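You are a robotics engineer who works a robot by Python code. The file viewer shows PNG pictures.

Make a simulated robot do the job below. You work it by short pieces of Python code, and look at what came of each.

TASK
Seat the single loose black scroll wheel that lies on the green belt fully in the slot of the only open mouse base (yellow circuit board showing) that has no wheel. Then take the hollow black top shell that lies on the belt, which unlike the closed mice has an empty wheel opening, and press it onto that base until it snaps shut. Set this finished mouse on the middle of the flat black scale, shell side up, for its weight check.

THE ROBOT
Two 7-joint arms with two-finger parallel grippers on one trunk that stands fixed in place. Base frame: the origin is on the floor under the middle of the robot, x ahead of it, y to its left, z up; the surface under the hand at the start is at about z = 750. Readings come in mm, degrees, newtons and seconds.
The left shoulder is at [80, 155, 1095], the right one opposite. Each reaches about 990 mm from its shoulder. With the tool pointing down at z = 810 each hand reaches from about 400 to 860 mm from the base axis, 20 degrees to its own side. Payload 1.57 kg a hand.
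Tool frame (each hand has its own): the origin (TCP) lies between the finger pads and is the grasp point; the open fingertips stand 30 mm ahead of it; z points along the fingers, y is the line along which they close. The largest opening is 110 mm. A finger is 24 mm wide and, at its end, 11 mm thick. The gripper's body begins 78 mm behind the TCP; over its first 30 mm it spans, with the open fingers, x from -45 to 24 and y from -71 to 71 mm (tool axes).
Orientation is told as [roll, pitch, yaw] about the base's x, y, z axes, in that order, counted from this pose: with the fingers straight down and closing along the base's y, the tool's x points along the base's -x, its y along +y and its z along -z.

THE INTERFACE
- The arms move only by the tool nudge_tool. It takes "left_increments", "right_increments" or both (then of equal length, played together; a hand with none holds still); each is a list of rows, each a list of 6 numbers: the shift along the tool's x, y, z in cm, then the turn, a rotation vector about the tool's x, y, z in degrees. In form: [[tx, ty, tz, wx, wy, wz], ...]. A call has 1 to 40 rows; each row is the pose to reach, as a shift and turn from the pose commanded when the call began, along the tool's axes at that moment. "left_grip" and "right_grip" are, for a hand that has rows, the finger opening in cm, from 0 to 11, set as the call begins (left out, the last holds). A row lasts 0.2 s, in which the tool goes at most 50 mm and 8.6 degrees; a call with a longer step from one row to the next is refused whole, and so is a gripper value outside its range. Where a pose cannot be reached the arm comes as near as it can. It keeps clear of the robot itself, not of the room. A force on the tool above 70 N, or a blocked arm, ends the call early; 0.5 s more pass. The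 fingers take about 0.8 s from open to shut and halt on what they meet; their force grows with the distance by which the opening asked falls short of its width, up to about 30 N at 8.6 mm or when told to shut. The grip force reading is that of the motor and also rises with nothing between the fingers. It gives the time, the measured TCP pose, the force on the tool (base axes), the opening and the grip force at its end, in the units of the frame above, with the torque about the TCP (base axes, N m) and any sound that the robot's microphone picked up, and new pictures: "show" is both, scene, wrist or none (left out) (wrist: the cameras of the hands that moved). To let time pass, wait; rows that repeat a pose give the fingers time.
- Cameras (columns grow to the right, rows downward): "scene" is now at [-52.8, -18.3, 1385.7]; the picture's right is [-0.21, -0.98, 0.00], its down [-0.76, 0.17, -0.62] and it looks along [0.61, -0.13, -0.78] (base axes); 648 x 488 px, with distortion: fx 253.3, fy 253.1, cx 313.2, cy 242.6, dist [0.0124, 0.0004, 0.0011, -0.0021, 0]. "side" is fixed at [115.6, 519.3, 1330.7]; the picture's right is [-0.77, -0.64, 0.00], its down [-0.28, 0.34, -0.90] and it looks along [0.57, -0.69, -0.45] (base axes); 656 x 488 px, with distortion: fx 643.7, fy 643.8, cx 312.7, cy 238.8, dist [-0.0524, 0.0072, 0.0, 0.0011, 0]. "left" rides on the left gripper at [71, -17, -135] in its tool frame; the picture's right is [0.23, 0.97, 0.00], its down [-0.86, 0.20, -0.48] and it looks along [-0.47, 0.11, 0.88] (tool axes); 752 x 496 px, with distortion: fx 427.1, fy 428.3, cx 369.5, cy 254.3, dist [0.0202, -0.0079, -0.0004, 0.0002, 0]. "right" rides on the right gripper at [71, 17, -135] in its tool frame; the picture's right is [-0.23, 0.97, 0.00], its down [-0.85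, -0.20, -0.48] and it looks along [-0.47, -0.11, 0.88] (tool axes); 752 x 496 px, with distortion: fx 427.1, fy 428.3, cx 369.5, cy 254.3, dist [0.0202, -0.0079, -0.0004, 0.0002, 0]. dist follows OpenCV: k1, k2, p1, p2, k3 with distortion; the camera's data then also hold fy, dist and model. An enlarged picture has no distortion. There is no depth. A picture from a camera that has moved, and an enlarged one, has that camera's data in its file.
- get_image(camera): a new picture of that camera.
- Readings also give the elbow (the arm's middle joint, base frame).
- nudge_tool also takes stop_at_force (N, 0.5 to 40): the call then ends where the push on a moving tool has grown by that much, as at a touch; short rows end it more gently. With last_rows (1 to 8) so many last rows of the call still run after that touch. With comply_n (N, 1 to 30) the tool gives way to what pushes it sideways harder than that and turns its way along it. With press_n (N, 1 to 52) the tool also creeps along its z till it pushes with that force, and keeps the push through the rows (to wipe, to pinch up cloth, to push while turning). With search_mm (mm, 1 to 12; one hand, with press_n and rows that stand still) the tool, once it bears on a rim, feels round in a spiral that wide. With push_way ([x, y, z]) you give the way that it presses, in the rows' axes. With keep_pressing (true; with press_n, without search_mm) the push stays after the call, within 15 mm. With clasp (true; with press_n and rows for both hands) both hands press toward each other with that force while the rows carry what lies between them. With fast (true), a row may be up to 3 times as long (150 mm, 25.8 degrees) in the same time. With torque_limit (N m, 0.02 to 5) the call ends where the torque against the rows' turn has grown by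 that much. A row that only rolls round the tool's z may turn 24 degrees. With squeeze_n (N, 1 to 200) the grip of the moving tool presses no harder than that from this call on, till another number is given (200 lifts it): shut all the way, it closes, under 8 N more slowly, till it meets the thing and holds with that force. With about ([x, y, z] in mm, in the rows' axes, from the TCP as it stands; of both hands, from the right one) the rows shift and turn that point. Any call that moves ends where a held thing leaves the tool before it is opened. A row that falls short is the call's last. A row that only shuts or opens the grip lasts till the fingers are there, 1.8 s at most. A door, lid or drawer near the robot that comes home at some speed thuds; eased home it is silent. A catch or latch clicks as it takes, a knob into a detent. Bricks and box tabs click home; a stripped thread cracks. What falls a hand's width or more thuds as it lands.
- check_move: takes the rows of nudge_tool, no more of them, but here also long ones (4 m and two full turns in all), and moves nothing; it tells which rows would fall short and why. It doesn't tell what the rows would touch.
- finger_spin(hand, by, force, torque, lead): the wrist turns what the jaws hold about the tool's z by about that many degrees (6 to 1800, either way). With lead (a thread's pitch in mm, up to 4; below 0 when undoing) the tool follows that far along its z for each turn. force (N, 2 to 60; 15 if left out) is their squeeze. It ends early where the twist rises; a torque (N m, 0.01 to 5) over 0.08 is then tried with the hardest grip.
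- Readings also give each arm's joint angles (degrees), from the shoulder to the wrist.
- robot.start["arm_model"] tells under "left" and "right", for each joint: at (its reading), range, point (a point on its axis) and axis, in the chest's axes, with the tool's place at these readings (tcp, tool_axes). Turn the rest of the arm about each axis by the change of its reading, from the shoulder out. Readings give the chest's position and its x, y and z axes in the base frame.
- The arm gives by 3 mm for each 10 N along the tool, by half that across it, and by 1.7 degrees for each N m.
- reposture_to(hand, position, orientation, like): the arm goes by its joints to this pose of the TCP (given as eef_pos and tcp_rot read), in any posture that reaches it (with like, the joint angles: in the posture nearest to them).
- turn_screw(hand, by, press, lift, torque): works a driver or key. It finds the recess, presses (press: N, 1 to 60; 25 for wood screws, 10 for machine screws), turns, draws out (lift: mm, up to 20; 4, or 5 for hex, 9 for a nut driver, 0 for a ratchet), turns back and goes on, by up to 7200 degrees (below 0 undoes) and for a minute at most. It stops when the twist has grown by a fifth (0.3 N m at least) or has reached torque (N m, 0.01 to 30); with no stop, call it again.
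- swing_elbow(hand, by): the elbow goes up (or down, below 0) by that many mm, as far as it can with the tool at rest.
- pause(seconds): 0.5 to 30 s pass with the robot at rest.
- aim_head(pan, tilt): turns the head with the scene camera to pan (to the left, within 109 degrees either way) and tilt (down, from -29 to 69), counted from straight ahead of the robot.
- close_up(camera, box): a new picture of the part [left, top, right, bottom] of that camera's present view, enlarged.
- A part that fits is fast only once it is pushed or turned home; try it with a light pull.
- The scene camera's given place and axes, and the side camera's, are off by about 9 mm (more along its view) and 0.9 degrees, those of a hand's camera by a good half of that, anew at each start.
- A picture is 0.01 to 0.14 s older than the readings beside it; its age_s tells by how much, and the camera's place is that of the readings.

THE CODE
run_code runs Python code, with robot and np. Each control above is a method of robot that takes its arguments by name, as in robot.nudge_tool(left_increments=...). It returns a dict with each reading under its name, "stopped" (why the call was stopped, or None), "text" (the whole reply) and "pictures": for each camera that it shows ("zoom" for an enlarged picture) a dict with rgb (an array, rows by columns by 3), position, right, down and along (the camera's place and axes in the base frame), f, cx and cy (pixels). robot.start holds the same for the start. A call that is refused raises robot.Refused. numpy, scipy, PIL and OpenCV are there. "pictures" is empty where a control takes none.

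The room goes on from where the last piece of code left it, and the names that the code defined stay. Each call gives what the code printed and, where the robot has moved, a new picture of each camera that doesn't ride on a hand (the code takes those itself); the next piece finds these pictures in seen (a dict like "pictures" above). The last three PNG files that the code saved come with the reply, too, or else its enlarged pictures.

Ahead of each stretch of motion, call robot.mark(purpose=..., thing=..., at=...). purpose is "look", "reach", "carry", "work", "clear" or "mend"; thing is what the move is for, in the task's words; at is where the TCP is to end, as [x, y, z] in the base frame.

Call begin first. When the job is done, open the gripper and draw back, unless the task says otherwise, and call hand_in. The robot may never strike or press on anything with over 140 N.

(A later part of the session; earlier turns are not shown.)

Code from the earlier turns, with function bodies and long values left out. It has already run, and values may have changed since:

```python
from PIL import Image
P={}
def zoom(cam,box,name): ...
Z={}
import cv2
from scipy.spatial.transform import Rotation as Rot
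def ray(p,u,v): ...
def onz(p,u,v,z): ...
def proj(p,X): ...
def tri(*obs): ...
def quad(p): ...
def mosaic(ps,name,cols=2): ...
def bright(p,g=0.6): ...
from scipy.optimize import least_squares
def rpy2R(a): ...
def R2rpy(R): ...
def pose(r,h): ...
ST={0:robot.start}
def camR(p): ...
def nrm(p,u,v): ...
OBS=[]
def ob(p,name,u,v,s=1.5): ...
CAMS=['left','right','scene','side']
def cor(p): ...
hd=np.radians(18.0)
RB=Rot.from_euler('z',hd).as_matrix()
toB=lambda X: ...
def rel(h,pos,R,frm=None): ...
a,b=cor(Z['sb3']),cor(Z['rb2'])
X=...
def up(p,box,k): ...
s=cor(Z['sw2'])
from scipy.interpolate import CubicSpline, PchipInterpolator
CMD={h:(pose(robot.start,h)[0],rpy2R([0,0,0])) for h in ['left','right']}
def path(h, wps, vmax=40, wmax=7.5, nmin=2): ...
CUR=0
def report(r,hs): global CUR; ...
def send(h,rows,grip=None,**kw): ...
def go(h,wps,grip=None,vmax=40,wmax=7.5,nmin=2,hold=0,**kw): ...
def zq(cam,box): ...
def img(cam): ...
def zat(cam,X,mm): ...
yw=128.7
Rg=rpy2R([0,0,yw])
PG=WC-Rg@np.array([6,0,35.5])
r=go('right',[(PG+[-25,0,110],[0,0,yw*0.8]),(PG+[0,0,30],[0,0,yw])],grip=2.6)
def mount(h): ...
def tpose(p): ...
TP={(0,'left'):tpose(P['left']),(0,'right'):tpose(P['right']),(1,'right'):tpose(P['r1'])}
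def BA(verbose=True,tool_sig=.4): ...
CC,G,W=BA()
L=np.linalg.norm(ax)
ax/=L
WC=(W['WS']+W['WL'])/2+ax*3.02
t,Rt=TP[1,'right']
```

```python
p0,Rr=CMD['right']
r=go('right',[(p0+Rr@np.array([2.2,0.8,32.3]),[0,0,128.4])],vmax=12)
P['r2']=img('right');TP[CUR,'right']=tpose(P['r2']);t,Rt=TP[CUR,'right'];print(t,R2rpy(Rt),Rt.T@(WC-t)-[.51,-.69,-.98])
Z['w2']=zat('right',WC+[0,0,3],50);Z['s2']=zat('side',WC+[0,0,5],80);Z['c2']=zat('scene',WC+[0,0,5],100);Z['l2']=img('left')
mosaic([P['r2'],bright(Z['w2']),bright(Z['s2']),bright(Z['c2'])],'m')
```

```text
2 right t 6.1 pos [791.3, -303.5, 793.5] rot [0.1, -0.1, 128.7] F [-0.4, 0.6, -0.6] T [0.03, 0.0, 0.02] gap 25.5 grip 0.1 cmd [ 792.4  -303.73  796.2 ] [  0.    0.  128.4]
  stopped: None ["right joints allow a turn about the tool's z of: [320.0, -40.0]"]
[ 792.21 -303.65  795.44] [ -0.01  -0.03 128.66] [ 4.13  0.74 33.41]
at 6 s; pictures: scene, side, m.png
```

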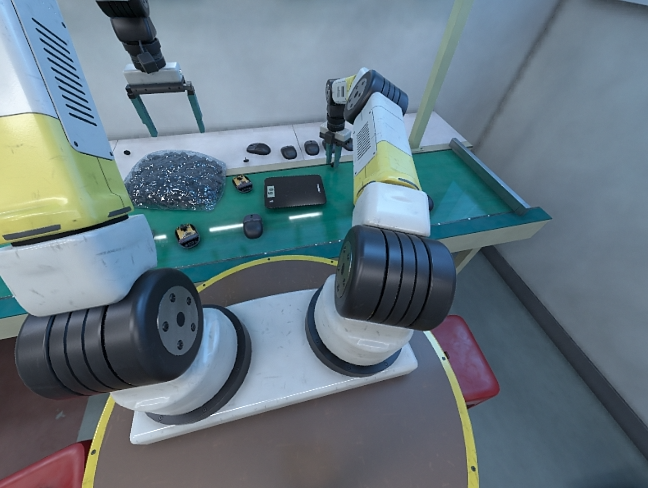

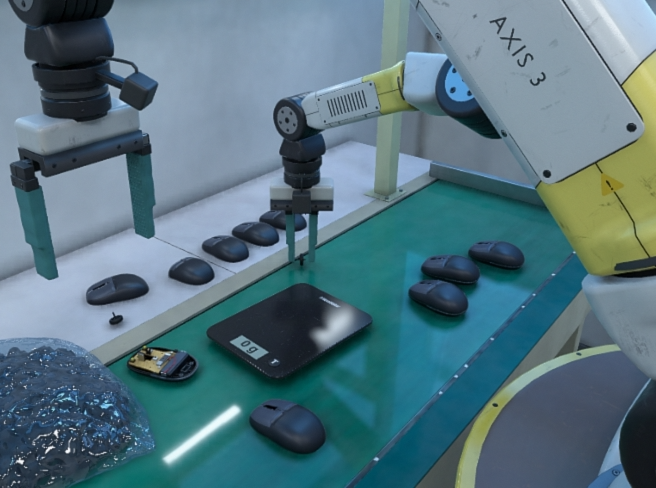

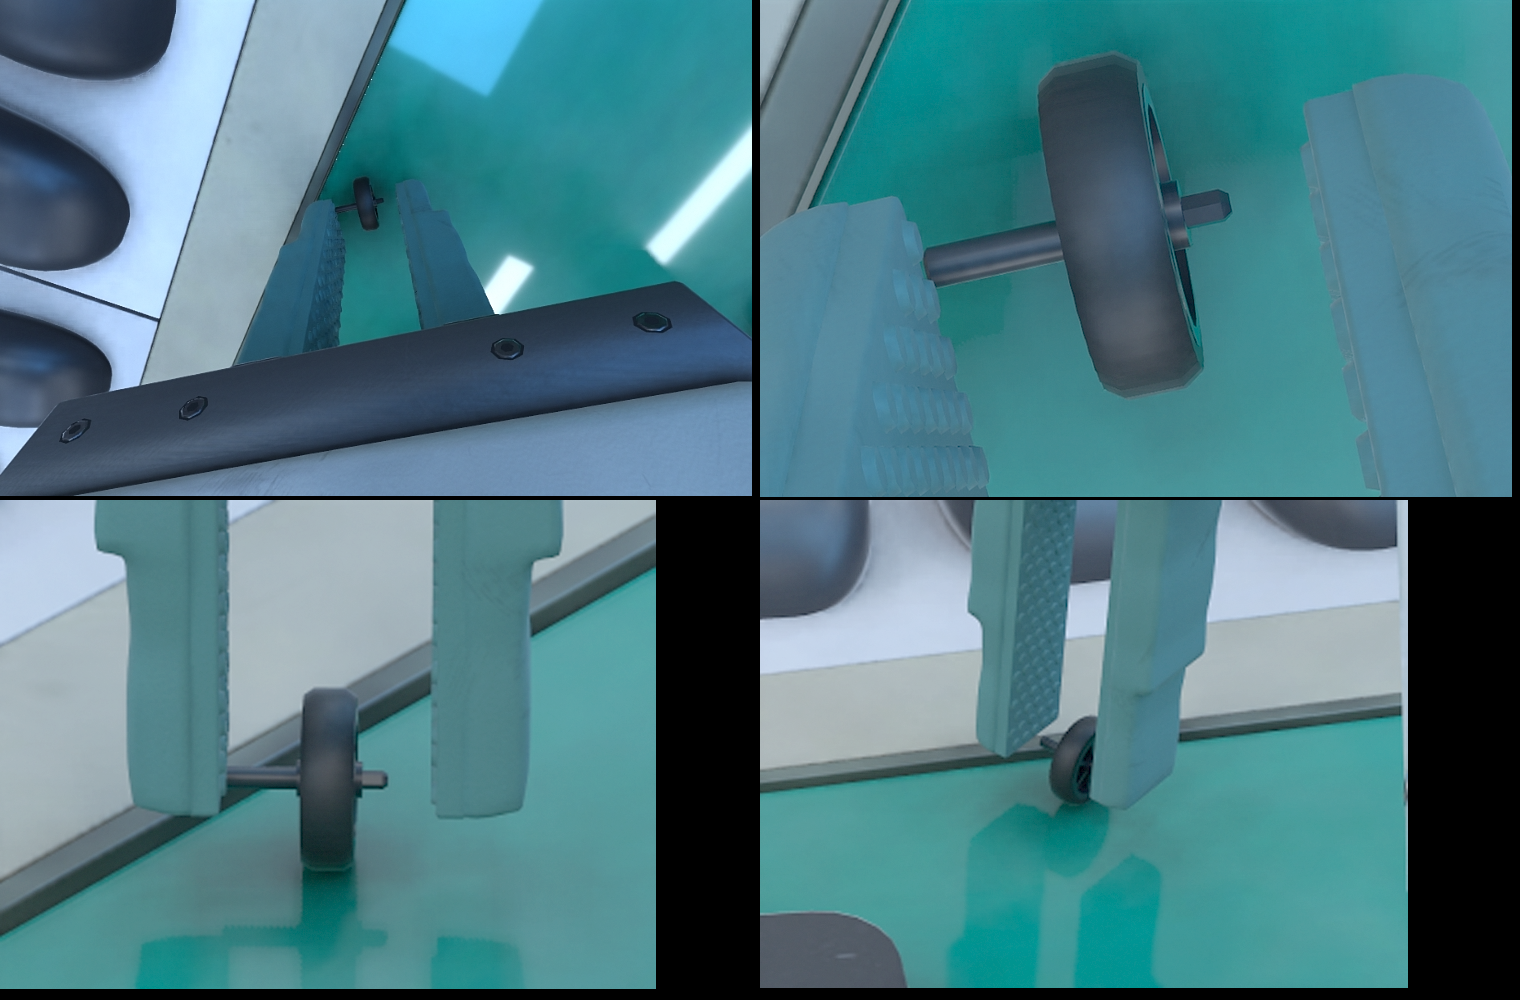

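```python
TO={'right':np.array([.51,-.69,-.98]),'left':np.array([.13,-.14,1.03])}
def intool(p):
    # corrected hand camera expressed in its finger frame
    h=p['cam'];t,Rt=tpose(p);c=cor(p);q=dict(c);q['position']=Rt.T@(c['position']-t)-TO[h]
    for k in ['right','down','along']: q[k]=Rt.T@c[k]
    return q
def ext_intool(p,h,refs):
    # fixed camera expressed in finger frame, shifted so that refs [(toolpoint,u,v)] match
    t,Rt=TP[p['st'],h];c=cor(p);q=dict(c);q['position']=Rt.T@(c['position']-t)-TO[h]
    for k in ['right','down','along']: q[k]=Rt.T@c[k]
    sh=[]
    for X,u,v in refs:
        o,d=ray(q,u,v);e=np.array(X)-o;sh.append(e-d*(e@d))
    print('shift',np.mean(sh,0));q['position']=q['position']+np.mean(sh,0);return q
fy=25.5/2+.75
a=intool(Z['w2']);b=ext_intool(Z['s2'],'right',[((-11.56,-fy,30),220,315),((-11.56,fy,30),435,317)])
print(proj(a,[[11.56,-fy,30],[11.56,fy,30]]))
print('hex tip',tri((a,471,203),(b,387,279)))
print('ctr',tri((a,361,224),(b,329,278)))
p=img('right');print(tpose(p)[0])
print(proj(cor(Z['w2']),[W['WL'],W['WS']]))
```

```text
shift [ 0.09 -0.91 -0.19]
[[138.29 195.77]
 [541.26 102.51]]
hex tip (array([ 4.63,  7.34, 33.39]), [0.13, 0.13])
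ctr (array([ 4.89, -0.08, 33.48]), [0.02, 0.02])
[ 792.21 -303.65  795.44]
[[183.47 274.04]
 [481.5  208.56]]
at 6 s; pictures: none, as the robot has not moved
```

```python
p0,Rr=CMD['right']
r=go('right',[(p0+Rr@np.array([-0.8,0,-2.0]),[0,0,128.4])],vmax=5,nmin=2)
P['r3']=img('right');TP[CUR,'right']=tpose(P['r3']);t,Rt=TP[CUR,'right'];print(t,R2rpy(Rt),Rt.T@(WC-t)-TO['right'])
Z['w3']=zat('right',WC+[0,0,3],50);Z['s3']=zat('side',WC+[0,0,5],80)
mosaic([bright(Z['w3']),bright(Z['s3'])],'m')
```

```text
3 right t 6.8 pos [791.9, -302.7, 796.8] rot [0.1, -0.1, 128.7] F [-0.1, -0.4, 0.0] T [-0.01, 0.02, -0.02] gap 25.5 grip 0.0 cmd [ 791.9  -303.11  798.2 ] [  0.    0.  128.4]
  stopped: None ["right joints allow a turn about the tool's z of: [320.0, -40.0]"]
[ 790.92 -302.32  798.13] [  0.02   0.06 128.63] [ 5.93  0.55 36.11]
at 7 s; pictures: scene, side, m.png
```

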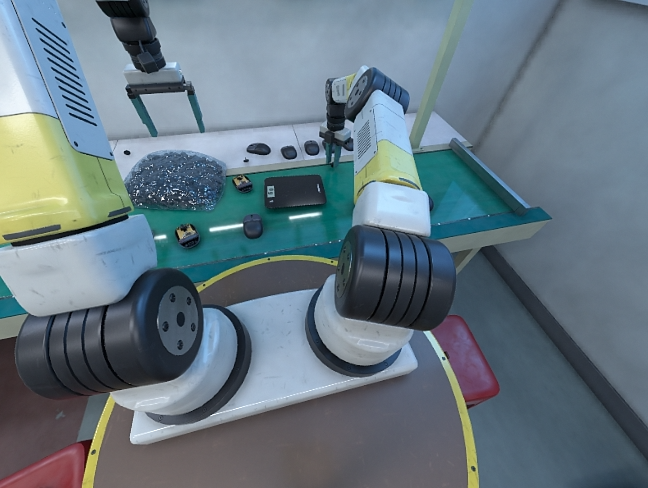

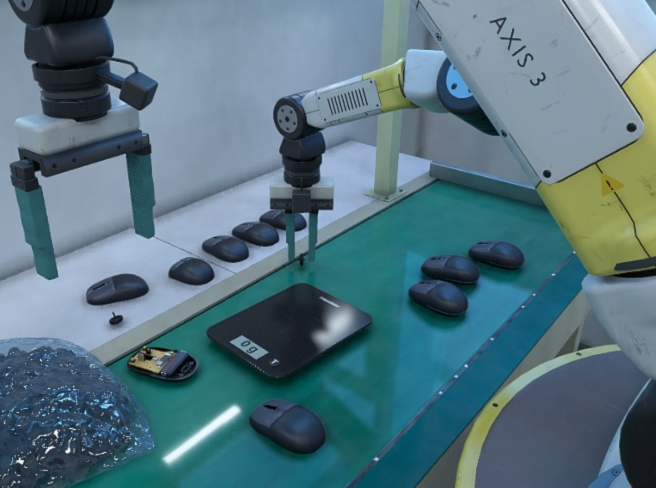

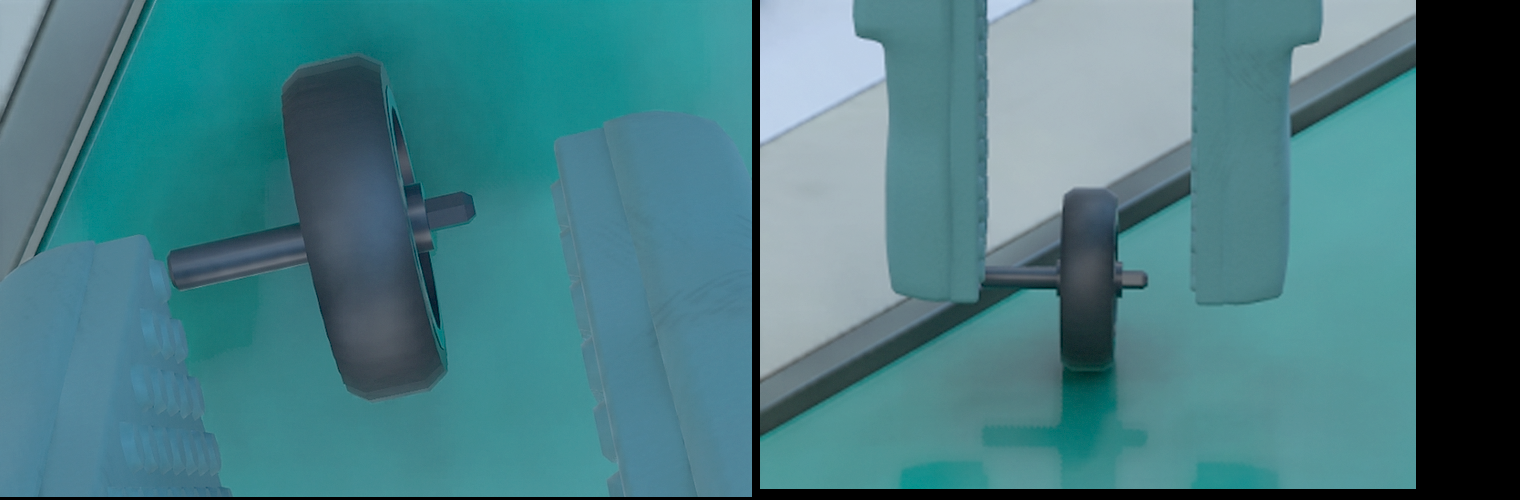

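```python
a=intool(Z['w3']);b=ext_intool(Z['s3'],'right',[((-11.56,-fy,30),219.5,301.5),((-11.56,fy,30),434.5,303.5)])
print(proj(a,[[11.56,-fy,30],[11.56,fy,30]]))
print('hex tip',tri((a,475,206),(b,387,279)))
print('ctr',tri((a,365,227),(b,329,278)))
```

```text
shift [ 0.   -0.69 -0.03]
[[145.7  233.84]
 [552.29 139.74]]
hex tip (array([ 6.14,  7.36, 36.14]), [0.12, 0.12])
ctr (array([ 6.4 , -0.06, 36.23]), [0.0, 0.0])
at 7 s; pictures: none, as the robot has not moved
```

```python
r=send('right',[[0,0,0.04,0,0,0]]*4,grip=0,squeeze_n=18)
P['r4']=img('right');TP[CUR,'right']=tpose(P['r4']);t,Rt=TP[CUR,'right'];print(t,R2rpy(Rt),Rt.T@(WC-t)-TO['right'])
Z['w4']=zat('right',WC+[0,0,3],50);Z['s4']=zat('side',WC+[0,0,5],80)
mosaic([bright(Z['w4']),bright(Z['s4'])],'m')
```

```text
4 right t 9.0 pos [791.3, -302.6, 797.5] rot [0.0, 0.0, 128.2] F [-0.5, -0.1, 0.3] T [0.02, 0.0, 0.01] gap 5.7 grip 18.6 cmd [ 791.9  -303.11  797.8 ] [  0.    0.  128.4]
  stopped: None ["right joints allow a turn about the tool's z of: [320.0, -40.0]"]
[ 791.93 -302.32  798.23] [ -0.06  -0.01 128.32] [ 5.34  1.36 36.21]
at 9 s; pictures: scene, side, m.png
```

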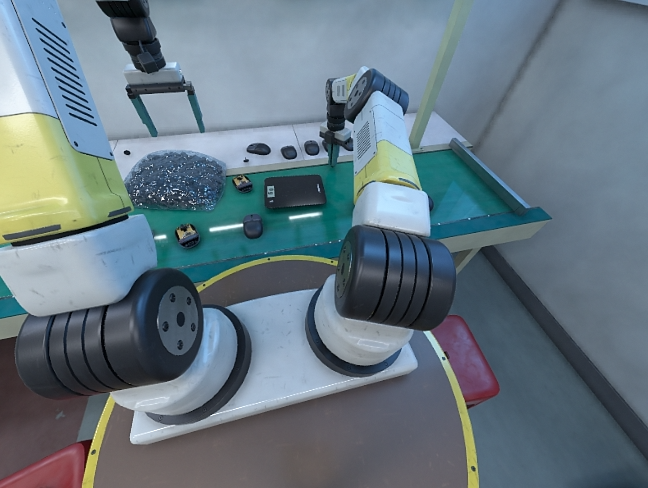

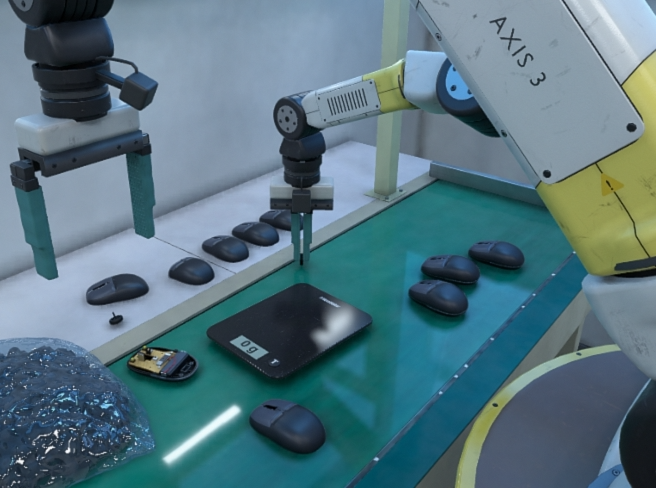

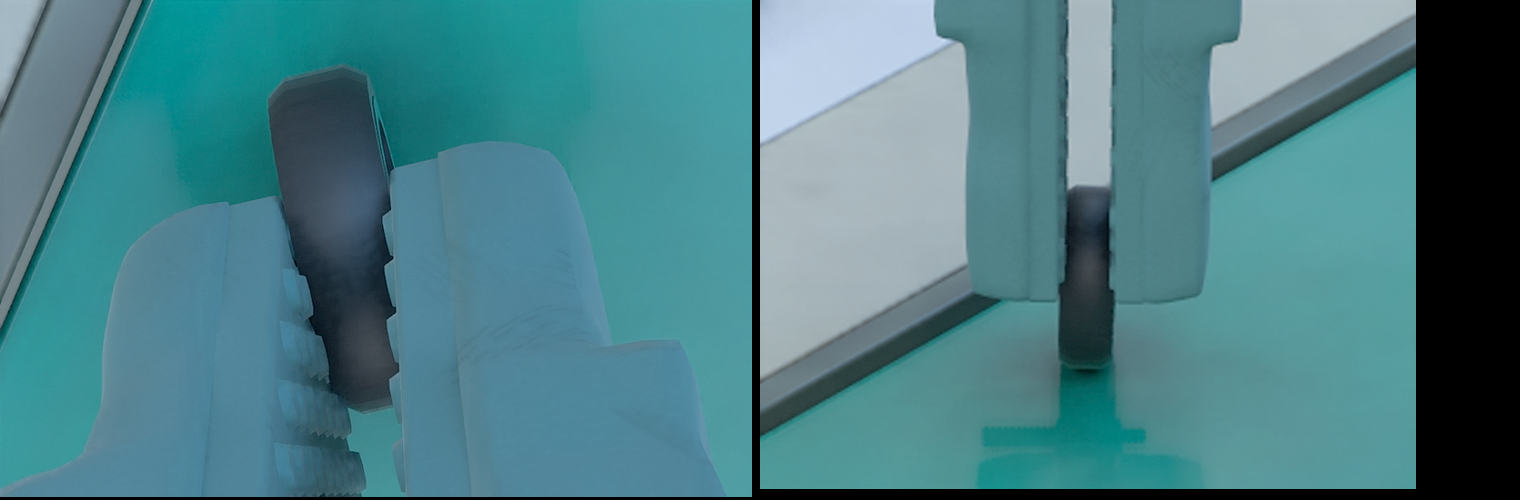

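```python
OB=np.r_[(W['LL']+W['LR'])[:2]/2,751.65]
frB=lambda x:OB+RB@np.array(x,float)
Ri=rpy2R([0,0,18]);WT=np.array([5.7,0,36.3])
tcpfor=lambda x:frB(x)-Ri@(WT+TO['right'])
print(tcpfor([-10.5,-3.1,17.4]))
robot.mark(purpose='carry',thing='scroll wheel to the slot of the open mouse base',at=tcpfor([-10.5,-3.1,17.4]).tolist())
p0,_=CMD['right']
r=go('right',[(p0+[0,3,30],[0,0,122]),([790,-200,850],[0,0,75]),([790,-45,850],[0,0,25])])
P['r5']=img('right');TP[CUR,'right']=tpose(P['r5']);print(TP[CUR,'right'][0])
Z['e5']=zat('right',frB([-10.5,0,15]),50);Z['b5']=zat('right',frB([-38,0,10]),170);t,Rt=TP[CUR,'right'];Z['w5']=zat('right',t+Rt@WT,50);Z['s5']=zat('side',t+Rt@WT,70)
mosaic([bright(Z[k]) for k in ['e5','b5','w5','s5']],'m')
```

```text
[785.71  69.48 804.37]
5 right t 12.8 pos [788.4, -43.2, 848.6] rot [-0.1, 0.0, 25.2] F [1.2, -0.2, -0.1] T [0.02, -0.02, 0.01] gap 5.7 grip 17.8 cmd [790. -45. 850.] [ 0.  0. 25.]
  stopped: None ["right joints allow a turn about the tool's z of: [200.0, -170.0]"]
[789.24 -43.44 851.45]
at 13 s; pictures: scene, side, m.png
```

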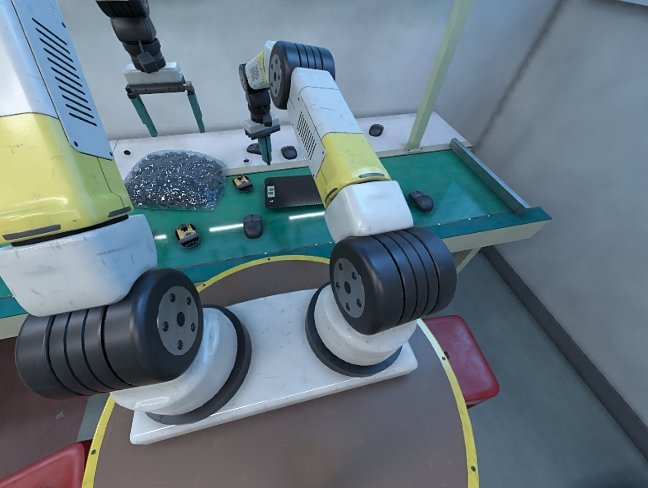

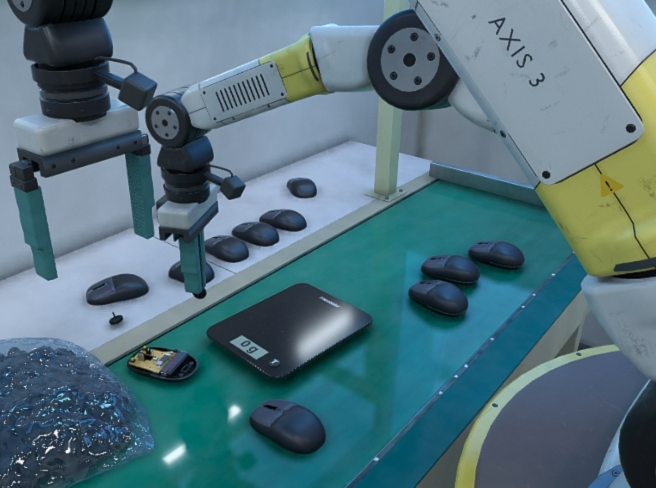

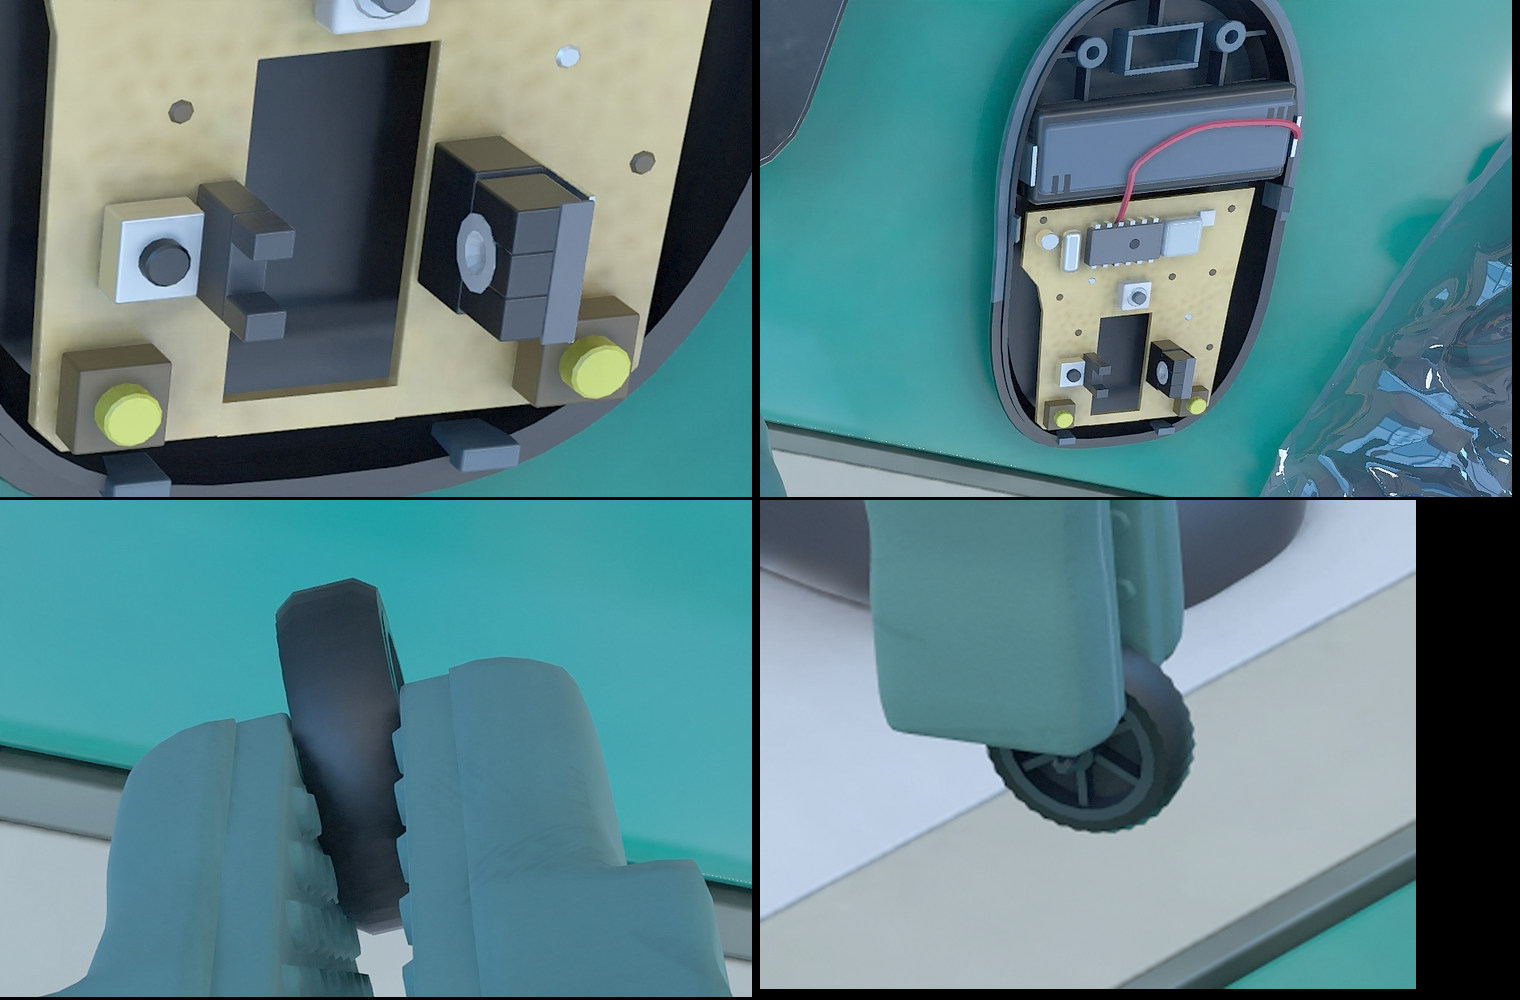

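```python
c=cor(Z['b5'])
FT={}
for n,(u,v,z,kind) in dict(H1=(283.5,220,10.2,'hole'),H2=(300,297,10.2,'hole'),H3=(318,332,10.2,'hole'),H4=(412,276,10.2,'hole'),H5=(453,272,10.2,'hole'),H6=(450,347,10.2,'hole'),H7=(471,208,10.2,'hole'),
   S1=(332,281,10.2,'silver'),S2=(428,317,10.2,'silver'),LR=(304,420,14.5,'led'),LL=(438,406,14.5,'led'),BR=(332,52,9.2,'boss'),BL=(470,37,9.2,'boss'),CH=(375,243,13,'chip')).items():
    FT[n]=[toB(onz(c,u,v,OB[2]+z)),kind]
def blob(p,uv,ppm,kind,srch=2.2):
    im=cv2.GaussianBlur(p['rgb'].astype(np.float32),(0,0),0.8);H,Wd=im.shape[:2]
    rad={'hole':.68,'silver':.68,'led':1.8,'boss':1.1,'chip':1.1}[kind]
    R=int((rad+srch)*ppm);u,v=int(round(uv[0])),int(round(uv[1]))
    if not(0<=u<Wd and 0<=v<H): return None
    l,t=max(0,u-R),max(0,v-R);w=im[t:v+R+1,l:u+R+1]
    if kind=='hole':
        f=w[:,:,0]+w[:,:,1];bg=np.percentile(f,70);m=f<bg*0.62
    elif kind=='silver':
        f=(w[:,:,2]-w[:,:,0]);m=(f>-5)&(w[:,:,1]>90)
    elif kind=='led':
        m=(w[:,:,1]>w[:,:,0]*1.03)&(w[:,:,2]<w[:,:,1]*.62)&(w[:,:,1]>60)&(w[:,:,0]>w[:,:,1]*.6)
    elif kind=='boss':
        f=w.sum(2);m=f<np.percentile(f,88)*.68
    else:
        f=w.sum(2);m=f<np.median(f)*.8
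    n,lab,st,ce=cv2.connectedComponentsWithStats(m.astype(np.uint8),connectivity=4)
    A=np.pi*(rad*ppm)**2;best=None
    for i in range(1,n):
        x,y,ww,hh,a=st[i]
        if x==0 or y==0 or x+ww==m.shape[1] or y+hh==m.shape[0]: continue
        if not(.35*A<a<2.0*A) or a<.55*ww*hh: continue
        q=ce[i]+[l,t];d=np.linalg.norm(q-uv)
        if best is None or d<best[0]: best=(d,q)
    return None if best is None else best[1]
def detect(p,fr,c=None,srch=2.2):
    c=c or cor(p);out={};im=bright(p,.7).copy()
    for n,(x,kind) in FT.items():
        X=fr(x);uv=proj(c,X)[0];ppm=p['f']/((X-c['position'])@c['along'])
        q=blob(p,uv,ppm,kind,srch)
        if q is not None:
            out[n]=q;cv2.drawMarker(im,tuple(int(round(a)) for a in q),(255,0,0),cv2.MARKER_CROSS,9,1);cv2.putText(im,n,(int(q[0])+8,int(q[1])-8),0,.45,(255,0,0))
    return out,im
Z['m1']=zat('right',frB([-20,0,10]),80);Z['m2']=zat('right',frB([-58,0,10]),80);Z['m3']=zat('side',frB([-20,0,10]),70);Z['m4']=zat('side',frB([-58,0,10]),80);Z['m5']=zat('left',frB([-20,0,10]),85);Z['m6']=zat('left',frB([-58,0,10]),85)
DET={};ims=[]
for k in ['m1','m2','m3','m4','m5','m6']:
    DET[k],im=detect(Z[k],frB);ims.append(im)
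for k in ['e5','rb','rb2']: DET[k],_=detect(Z[k],frB);print(k,DET[k])
mosaic(ims,'m')
```

```text
e5 {'H3': array([180.59, 111.4 ]), 'H6': array([641.85, 162.06]), 'S2': array([567.32,  55.95]), 'LR': array([127.78, 414.12]), 'LL': array([595.28, 367.51])}
rb {'H1': array([627.5, 275. ]), 'H2': array([666.16, 334.57]), 'H3': array([697.46, 357.85]), 'S1': array([698.09, 305.69]), 'LR': array([711.24, 445.89]), 'BR': array([635.69, 115.57]), 'CH': array([739.28, 257.84])}
rb2 {'H3': array([566.72,  67.66]), 'LR': array([613.27, 369.04])}
at 13 s; pictures: m.png
```

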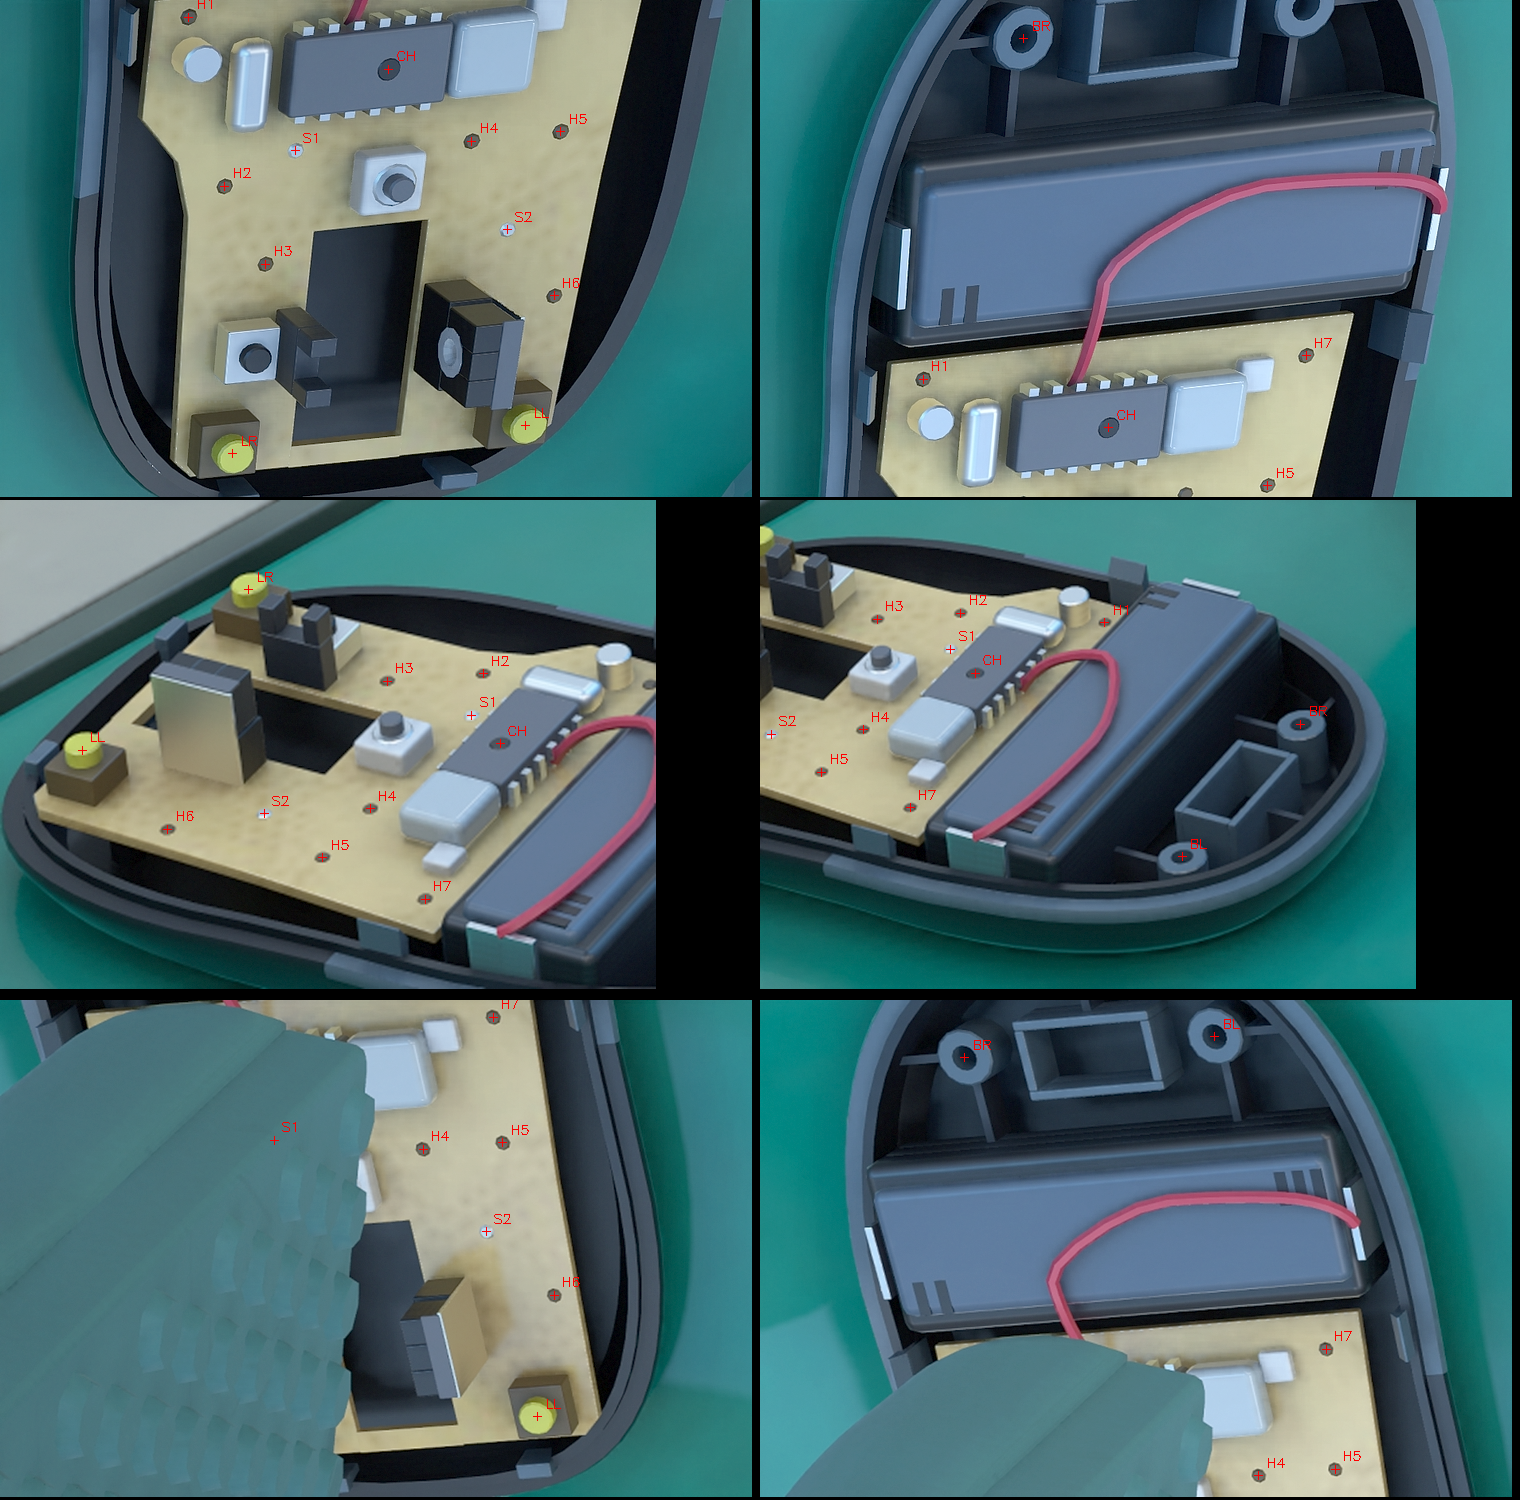

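```python
DET['m5'].pop('S1',None)
names=list(FT);grp=sorted({(Z[k]['cam'],Z[k]['st']) for k in DET});CK={k:cor(Z[k]) for k in DET}
def pj(c,X):
    d=np.atleast_2d(X)-c['position'];z=d@c['along'];return np.stack([c['cx']+c['f']*(d@c['right'])/z,c['cy']+c['f']*(d@c['down'])/z],1)
def res(x,det=False):
    X=dict(zip(names,x[:3*len(names)].reshape(-1,3)));o=dict(zip(grp,x[3*len(names):].reshape(-1,3)));out=[]
    for k,d in DET.items():
        for n,uv in d.items(): out+=list((pj(CK[k],X[n]-o[Z[k]['cam'],Z[k]['st']])[0]-uv)/.5)
    if det: return X,o,np.array(out)
    return np.r_[out,x[3*len(names):]/.7]
s=least_squares(res,np.r_[np.ravel([frB(FT[n][0]) for n in names]),np.zeros(3*len(grp))],loss='soft_l1');X,o,out=res(s.x,True);print(out.std(),o)
mid1=(X['LL']+X['LR'])/2;mid2=(X['BL']+X['BR'])/2;hd=np.arctan2(*(mid1-mid2)[1::-1]);print(np.degrees(hd))
RB=Rot.from_euler('z',hd).as_matrix();OB=np.r_[mid1[:2],np.mean([X['H%d'%i][2] for i in range(1,8)])-10.2];print(OB)
for n in names: FT[n][0]=toB(X[n]);print(n,FT[n][0])
def cc(k):
    c=dict(cor(Z[k]));c['position']=c['position']+o[Z[k]['cam'],5];return c
a,b,l=cc('e5'),cc('m3'),cc('m5')
for n,obs in dict(rearprong=[(a,273,244),(b,318.5,110)],frontprong=[(a,265,326),(b,275,98)],enc_top_rear_in=[(a,518,212),(b,256,170),(l,401,322)],enc_top_front_in=[(a,501,339),(b,177,148),(l,418,396)],
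     enc_top_rear_out=[(a,594,198),(b,234,196),(l,438,315)],enc_top_front_out=[(a,577,340),(b,150,169),(l,458,397)]).items():
    x,e=tri(*obs);print(n,toB(x),e)
zp=OB[2]+10.15
for n,uv in dict(slotRR=(258,60),slotRL=(441,41),slotFL=(398,385),slotFR=(222,404),encbotR=(436,142),encbotF=(418,284),forkbotRin=(238,179),forkbotRout=(199,184)).items(): print(n,toB(onz(a,*uv,zp)))
for n,uv in dict(rp1=(254,235),rp2=(295,229),rp3=(293,256),rp4=(251,260),fp1=(245,316),fp2=(287,311),fp3=(285,337),fp4=(243,342)).items(): print(n,toB(onz(a,*uv,OB[2]+19.7)))
def ony(c,u,v,y):
    o_,d=ray(c,u,v);o_=toB(o_);d=RB.T@d;return o_+d*(y-o_[1])/d[1]
for y in (4.8,5.1): print('hub',ony(a,476,253,y),ony(a,476,212,y),ony(a,476,294,y),'hole',ony(a,477,233,y),ony(a,477,274,y))
# wheel in hand
def wheel_lines(c,C,axis):
    axis=axis/np.linalg.norm(axis);e1=np.cross(axis,[0,0,1.]);e1/=np.linalg.norm(e1);e2=np.cross(axis,e1);th=np.linspace(0,2*np.pi,73)
    return [pj(c,C+y*axis+r*(np.outer(np.cos(th),e1)+np.outer(np.sin(th),e2))) for y,r in [(-3.35,10.5),(-2.1,11.5),(2.1,11.5),(3.35,10.5),(3.35,8.9),(4.3,2.2),(7.4,1.0),(-13.4,1.3)]]
def draw(p,lines,col=(255,255,0),k=1):
    im=cv2.resize(bright(p),None,fx=k,fy=k,interpolation=cv2.INTER_CUBIC)
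    for L in lines: cv2.polylines(im,[np.round(((L+.5)*k-.5)*16).astype(np.int32)],False,col,1,cv2.LINE_AA,4)
    return im
ai=intool(Z['w5']);t,Rt=TP[5,'right'];t=t+o['right',5];bs=cc('s5')
WT=np.array([5.7,0,36.3])
mosaic([draw(Z['w5'],wheel_lines(ai,WT,np.array([0,1.,0]))),draw(Z['s5'],wheel_lines(bs,t+Rt@(WT+TO['right']),Rt[:,1]))],'m')
```

```text
Traceback (most recent call last):
  File "code21", line 3, in <module>
    names=list(FT);grp=sorted({(Z[k]['cam'],Z[k]['st']) for k in DET});CK={k:cor(Z[k]) for k in DET}
                                            ~~~~^^^^^^
KeyError: 'st'
at 13 s; pictures: none, as the robot has not moved
```

```python
for p in Z.values(): p.setdefault('st',0)
names=list(FT);grp=sorted({(Z[k]['cam'],Z[k]['st']) for k in DET});CK={k:cor(Z[k]) for k in DET}
def pj(c,X):
    d=np.atleast_2d(X)-c['position'];z=d@c['along'];return np.stack([c['cx']+c['f']*(d@c['right'])/z,c['cy']+c['f']*(d@c['down'])/z],1)
def res(x,det=False):
    X=dict(zip(names,x[:3*len(names)].reshape(-1,3)));o=dict(zip(grp,x[3*len(names):].reshape(-1,3)));out=[]
    for k,d in DET.items():
        for n,uv in d.items(): out+=list((pj(CK[k],X[n]-o[Z[k]['cam'],Z[k]['st']])[0]-uv)/.5)
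    if det: return X,o,np.array(out)
    return np.r_[out,x[3*len(names):]/.7]
s=least_squares(res,np.r_[np.ravel([frB(FT[n][0]) for n in names]),np.zeros(3*len(grp))],loss='soft_l1');X,o,out=res(s.x,True);print(out.std(),o)
mid1=(X['LL']+X['LR'])/2;mid2=(X['BL']+X['BR'])/2;hd=np.arctan2(*(mid1-mid2)[1::-1]);print(np.degrees(hd))
RB=Rot.from_euler('z',hd).as_matrix();OB=np.r_[mid1[:2],np.mean([X['H%d'%i][2] for i in range(1,8)])-10.2];print(OB)
for n in names: FT[n][0]=toB(X[n]);print(n,FT[n][0])
def cc(k):
    c=dict(cor(Z[k]));c['position']=c['position']+o[Z[k]['cam'],5];return c
a,b,l=cc('e5'),cc('m3'),cc('m5')
for n,obs in dict(rearprong=[(a,273,244),(b,318.5,110)],frontprong=[(a,265,326),(b,275,98)],enc_top_rear_in=[(a,518,212),(b,256,170),(l,401,322)],enc_top_front_in=[(a,501,339),(b,177,148),(l,418,396)],
     enc_top_rear_out=[(a,594,198),(b,234,196),(l,438,315)],enc_top_front_out=[(a,577,340),(b,150,169),(l,458,397)]).items():
    x,e=tri(*obs);print(n,toB(x),e)
zp=OB[2]+10.15
for n,uv in dict(slotRR=(258,60),slotRL=(441,41),slotFL=(398,385),slotFR=(222,404),encbotR=(436,142),encbotF=(418,284),forkbotRin=(238,179),forkbotRout=(199,184)).items(): print(n,toB(onz(a,*uv,zp)))
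for n,uv in dict(rp1=(254,235),rp2=(295,229),rp3=(293,256),rp4=(251,260),fp1=(245,316),fp2=(287,311),fp3=(285,337),fp4=(243,342)).items(): print(n,toB(onz(a,*uv,OB[2]+19.7)))
def ony(c,u,v,y):
    o_,d=ray(c,u,v);o_=toB(o_);d=RB.T@d;return o_+d*(y-o_[1])/d[1]
for y in (4.8,5.1): print('hub',ony(a,476,253,y),ony(a,476,212,y),ony(a,476,294,y),'hole',ony(a,477,233,y),ony(a,477,274,y))
def wheel_lines(c,C,axis):
    axis=axis/np.linalg.norm(axis);e1=np.cross(axis,[0,0,1.]);e1/=np.linalg.norm(e1);e2=np.cross(axis,e1);th=np.linspace(0,2*np.pi,73)
    return [pj(c,C+y*axis+r*(np.outer(np.cos(th),e1)+np.outer(np.sin(th),e2))) for y,r in [(-3.35,10.5),(-2.1,11.5),(2.1,11.5),(3.35,10.5),(3.35,8.9),(4.3,2.2),(7.4,1.0),(-13.4,1.3)]]
def draw(p,lines,col=(255,255,0),k=1):
    im=cv2.resize(bright(p),None,fx=k,fy=k,interpolation=cv2.INTER_CUBIC)
    for L in lines: cv2.polylines(im,[np.round(((L+.5)*k-.5)*16).astype(np.int32)],False,col,1,cv2.LINE_AA,4)
    return im
ai=intool(Z['w5']);t,Rt=TP[5,'right'];t=t+o['right',5];bs=cc('s5')
WT=np.array([5.7,0,36.3])
mosaic([draw(Z['w5'],wheel_lines(ai,WT,np.array([0,1.,0]))),draw(Z['s5'],wheel_lines(bs,t+Rt@(WT+TO['right']),Rt[:,1]))],'m')
```

```text
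0.5112841551774281 {('left', 5): array([-0.01,  0.27,  0.74]), ('right', 0): array([-0.13,  0.  , -0.06]), ('right', 5): array([ 0.15, -0.01, -0.45]), ('side', 5): array([-0.01, -0.26, -0.06])}
17.985026825849506
[788.84  73.01 751.71]
H1 [-46.63 -21.97  10.24]
H2 [-28.58 -17.    10.17]
H3 [-19.55 -11.99  10.16]
H4 [-30.55   8.02  10.2 ]
H5 [-30.55  17.04  10.21]
H6 [-12.51  19.01  10.17]
H7 [-44.57  19.04  10.26]
S1 [-31.61 -10.03  10.24]
S2 [-20.56  12.99  10.26]
LR [ -0.1  -15.56  14.66]
LL [ 0.1  15.56 14.67]
BR [-79.63 -13.96   9.38]
BL [-79.56  13.96   9.26]
CH [-40.07  -2.97  13.77]
rearprong [-13.63  -9.32  19.85] [0.08, 0.08]
frontprong [-8.02 -9.34 19.95] [0.11, 0.11]
enc_top_rear_in [-15.04   5.03  22.06] [0.14, 0.52, 0.4]
enc_top_front_in [-6.05  5.16 22.33] [0.26, 0.3, 0.14]
enc_top_rear_out [-15.49   9.58  22.12] [0.21, 0.45, 0.26]
enc_top_front_out [-5.74  9.78 22.75] [0.14, 0.17, 0.1]
slotRR [-22.54  -7.22  10.15]
slotRL [-22.48   4.64  10.15]
slotFL [ 1.98  4.62 10.15]
slotFR [ 2.02 -7.33 10.15]
encbotR [-15.47   5.14  10.15]
encbotF [-5.38  5.13 10.15]
forkbotRin [-14.36  -7.76  10.15]
forkbotRout [-14.3  -10.33  10.15]
rp1 [-14.25 -10.5   19.7 ]
rp2 [-14.36  -7.91  19.7 ]
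rp3 [-12.5   -7.85  19.7 ]
rp4 [-12.54 -10.53  19.7 ]
fp1 [ -8.65 -10.55  19.7 ]
fp2 [-8.69 -7.85 19.7 ]
fp3 [-6.86 -7.8  19.7 ]
fp4 [ -6.82 -10.51  19.7 ]
hub [-10.62   4.8   18.02] [-13.2    4.8   17.32] [-8.04  4.8  18.72] hole [-11.93   4.8   17.8 ] [-9.35  4.8  18.51]
hub [-10.36   5.1   17.42] [-12.94   5.1   16.72] [-7.77  5.1  18.13] hole [-11.67   5.1   17.21] [-9.09  5.1  17.91]
at 13 s; pictures: m.png
```

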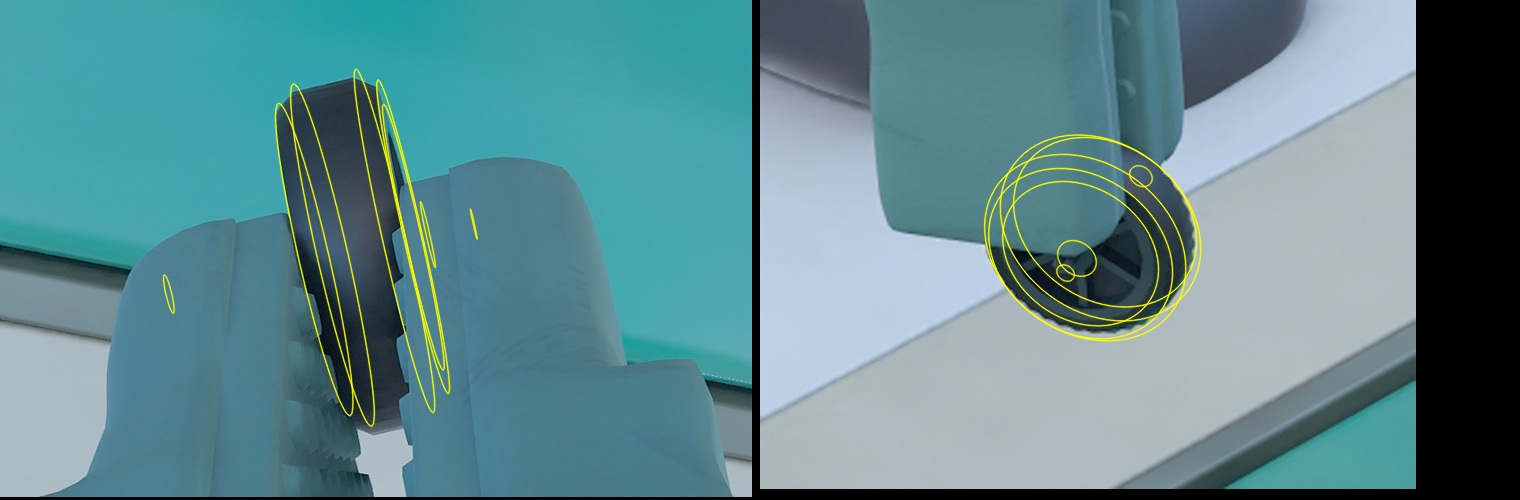

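```python
Cw=t+Rt@(WT+TO['right'])
Z['l5']=zat('left',Cw,60);Z['c5']=zat('scene',Cw,60);Z['s5b']=zat('side',Cw,50)
def crop(p,uv,w=250):
    h=w*2//3;l=int(uv[0]-w/2);t_=int(uv[1]-h/2);k=750/w
    M=np.array([[k,0,(-l+.5)*k-.5],[0,k,(-t_+.5)*k-.5]])
    q=dict(p);q['rgb']=cv2.warpAffine(p['rgb'],M,(750,497),flags=cv2.INTER_CUBIC);q['f']=p['f']*k;q['cx']=(p['cx']-l+.5)*k-.5;q['cy']=(p['cy']-t_+.5)*k-.5;return q
for k,w in [('l5',600),('c5',200),('s5b',440)]: Z[k+'c']=crop(Z[k],pj(cor(Z[k]),Cw)[0],w)
Z['s4c']=crop(Z['s4'],(329,278),330)
mosaic([bright(Z[k],.5) for k in ['l5c','c5c','s5bc','s4c']],'m')
```

```text
at 13 s; pictures: m.png
```

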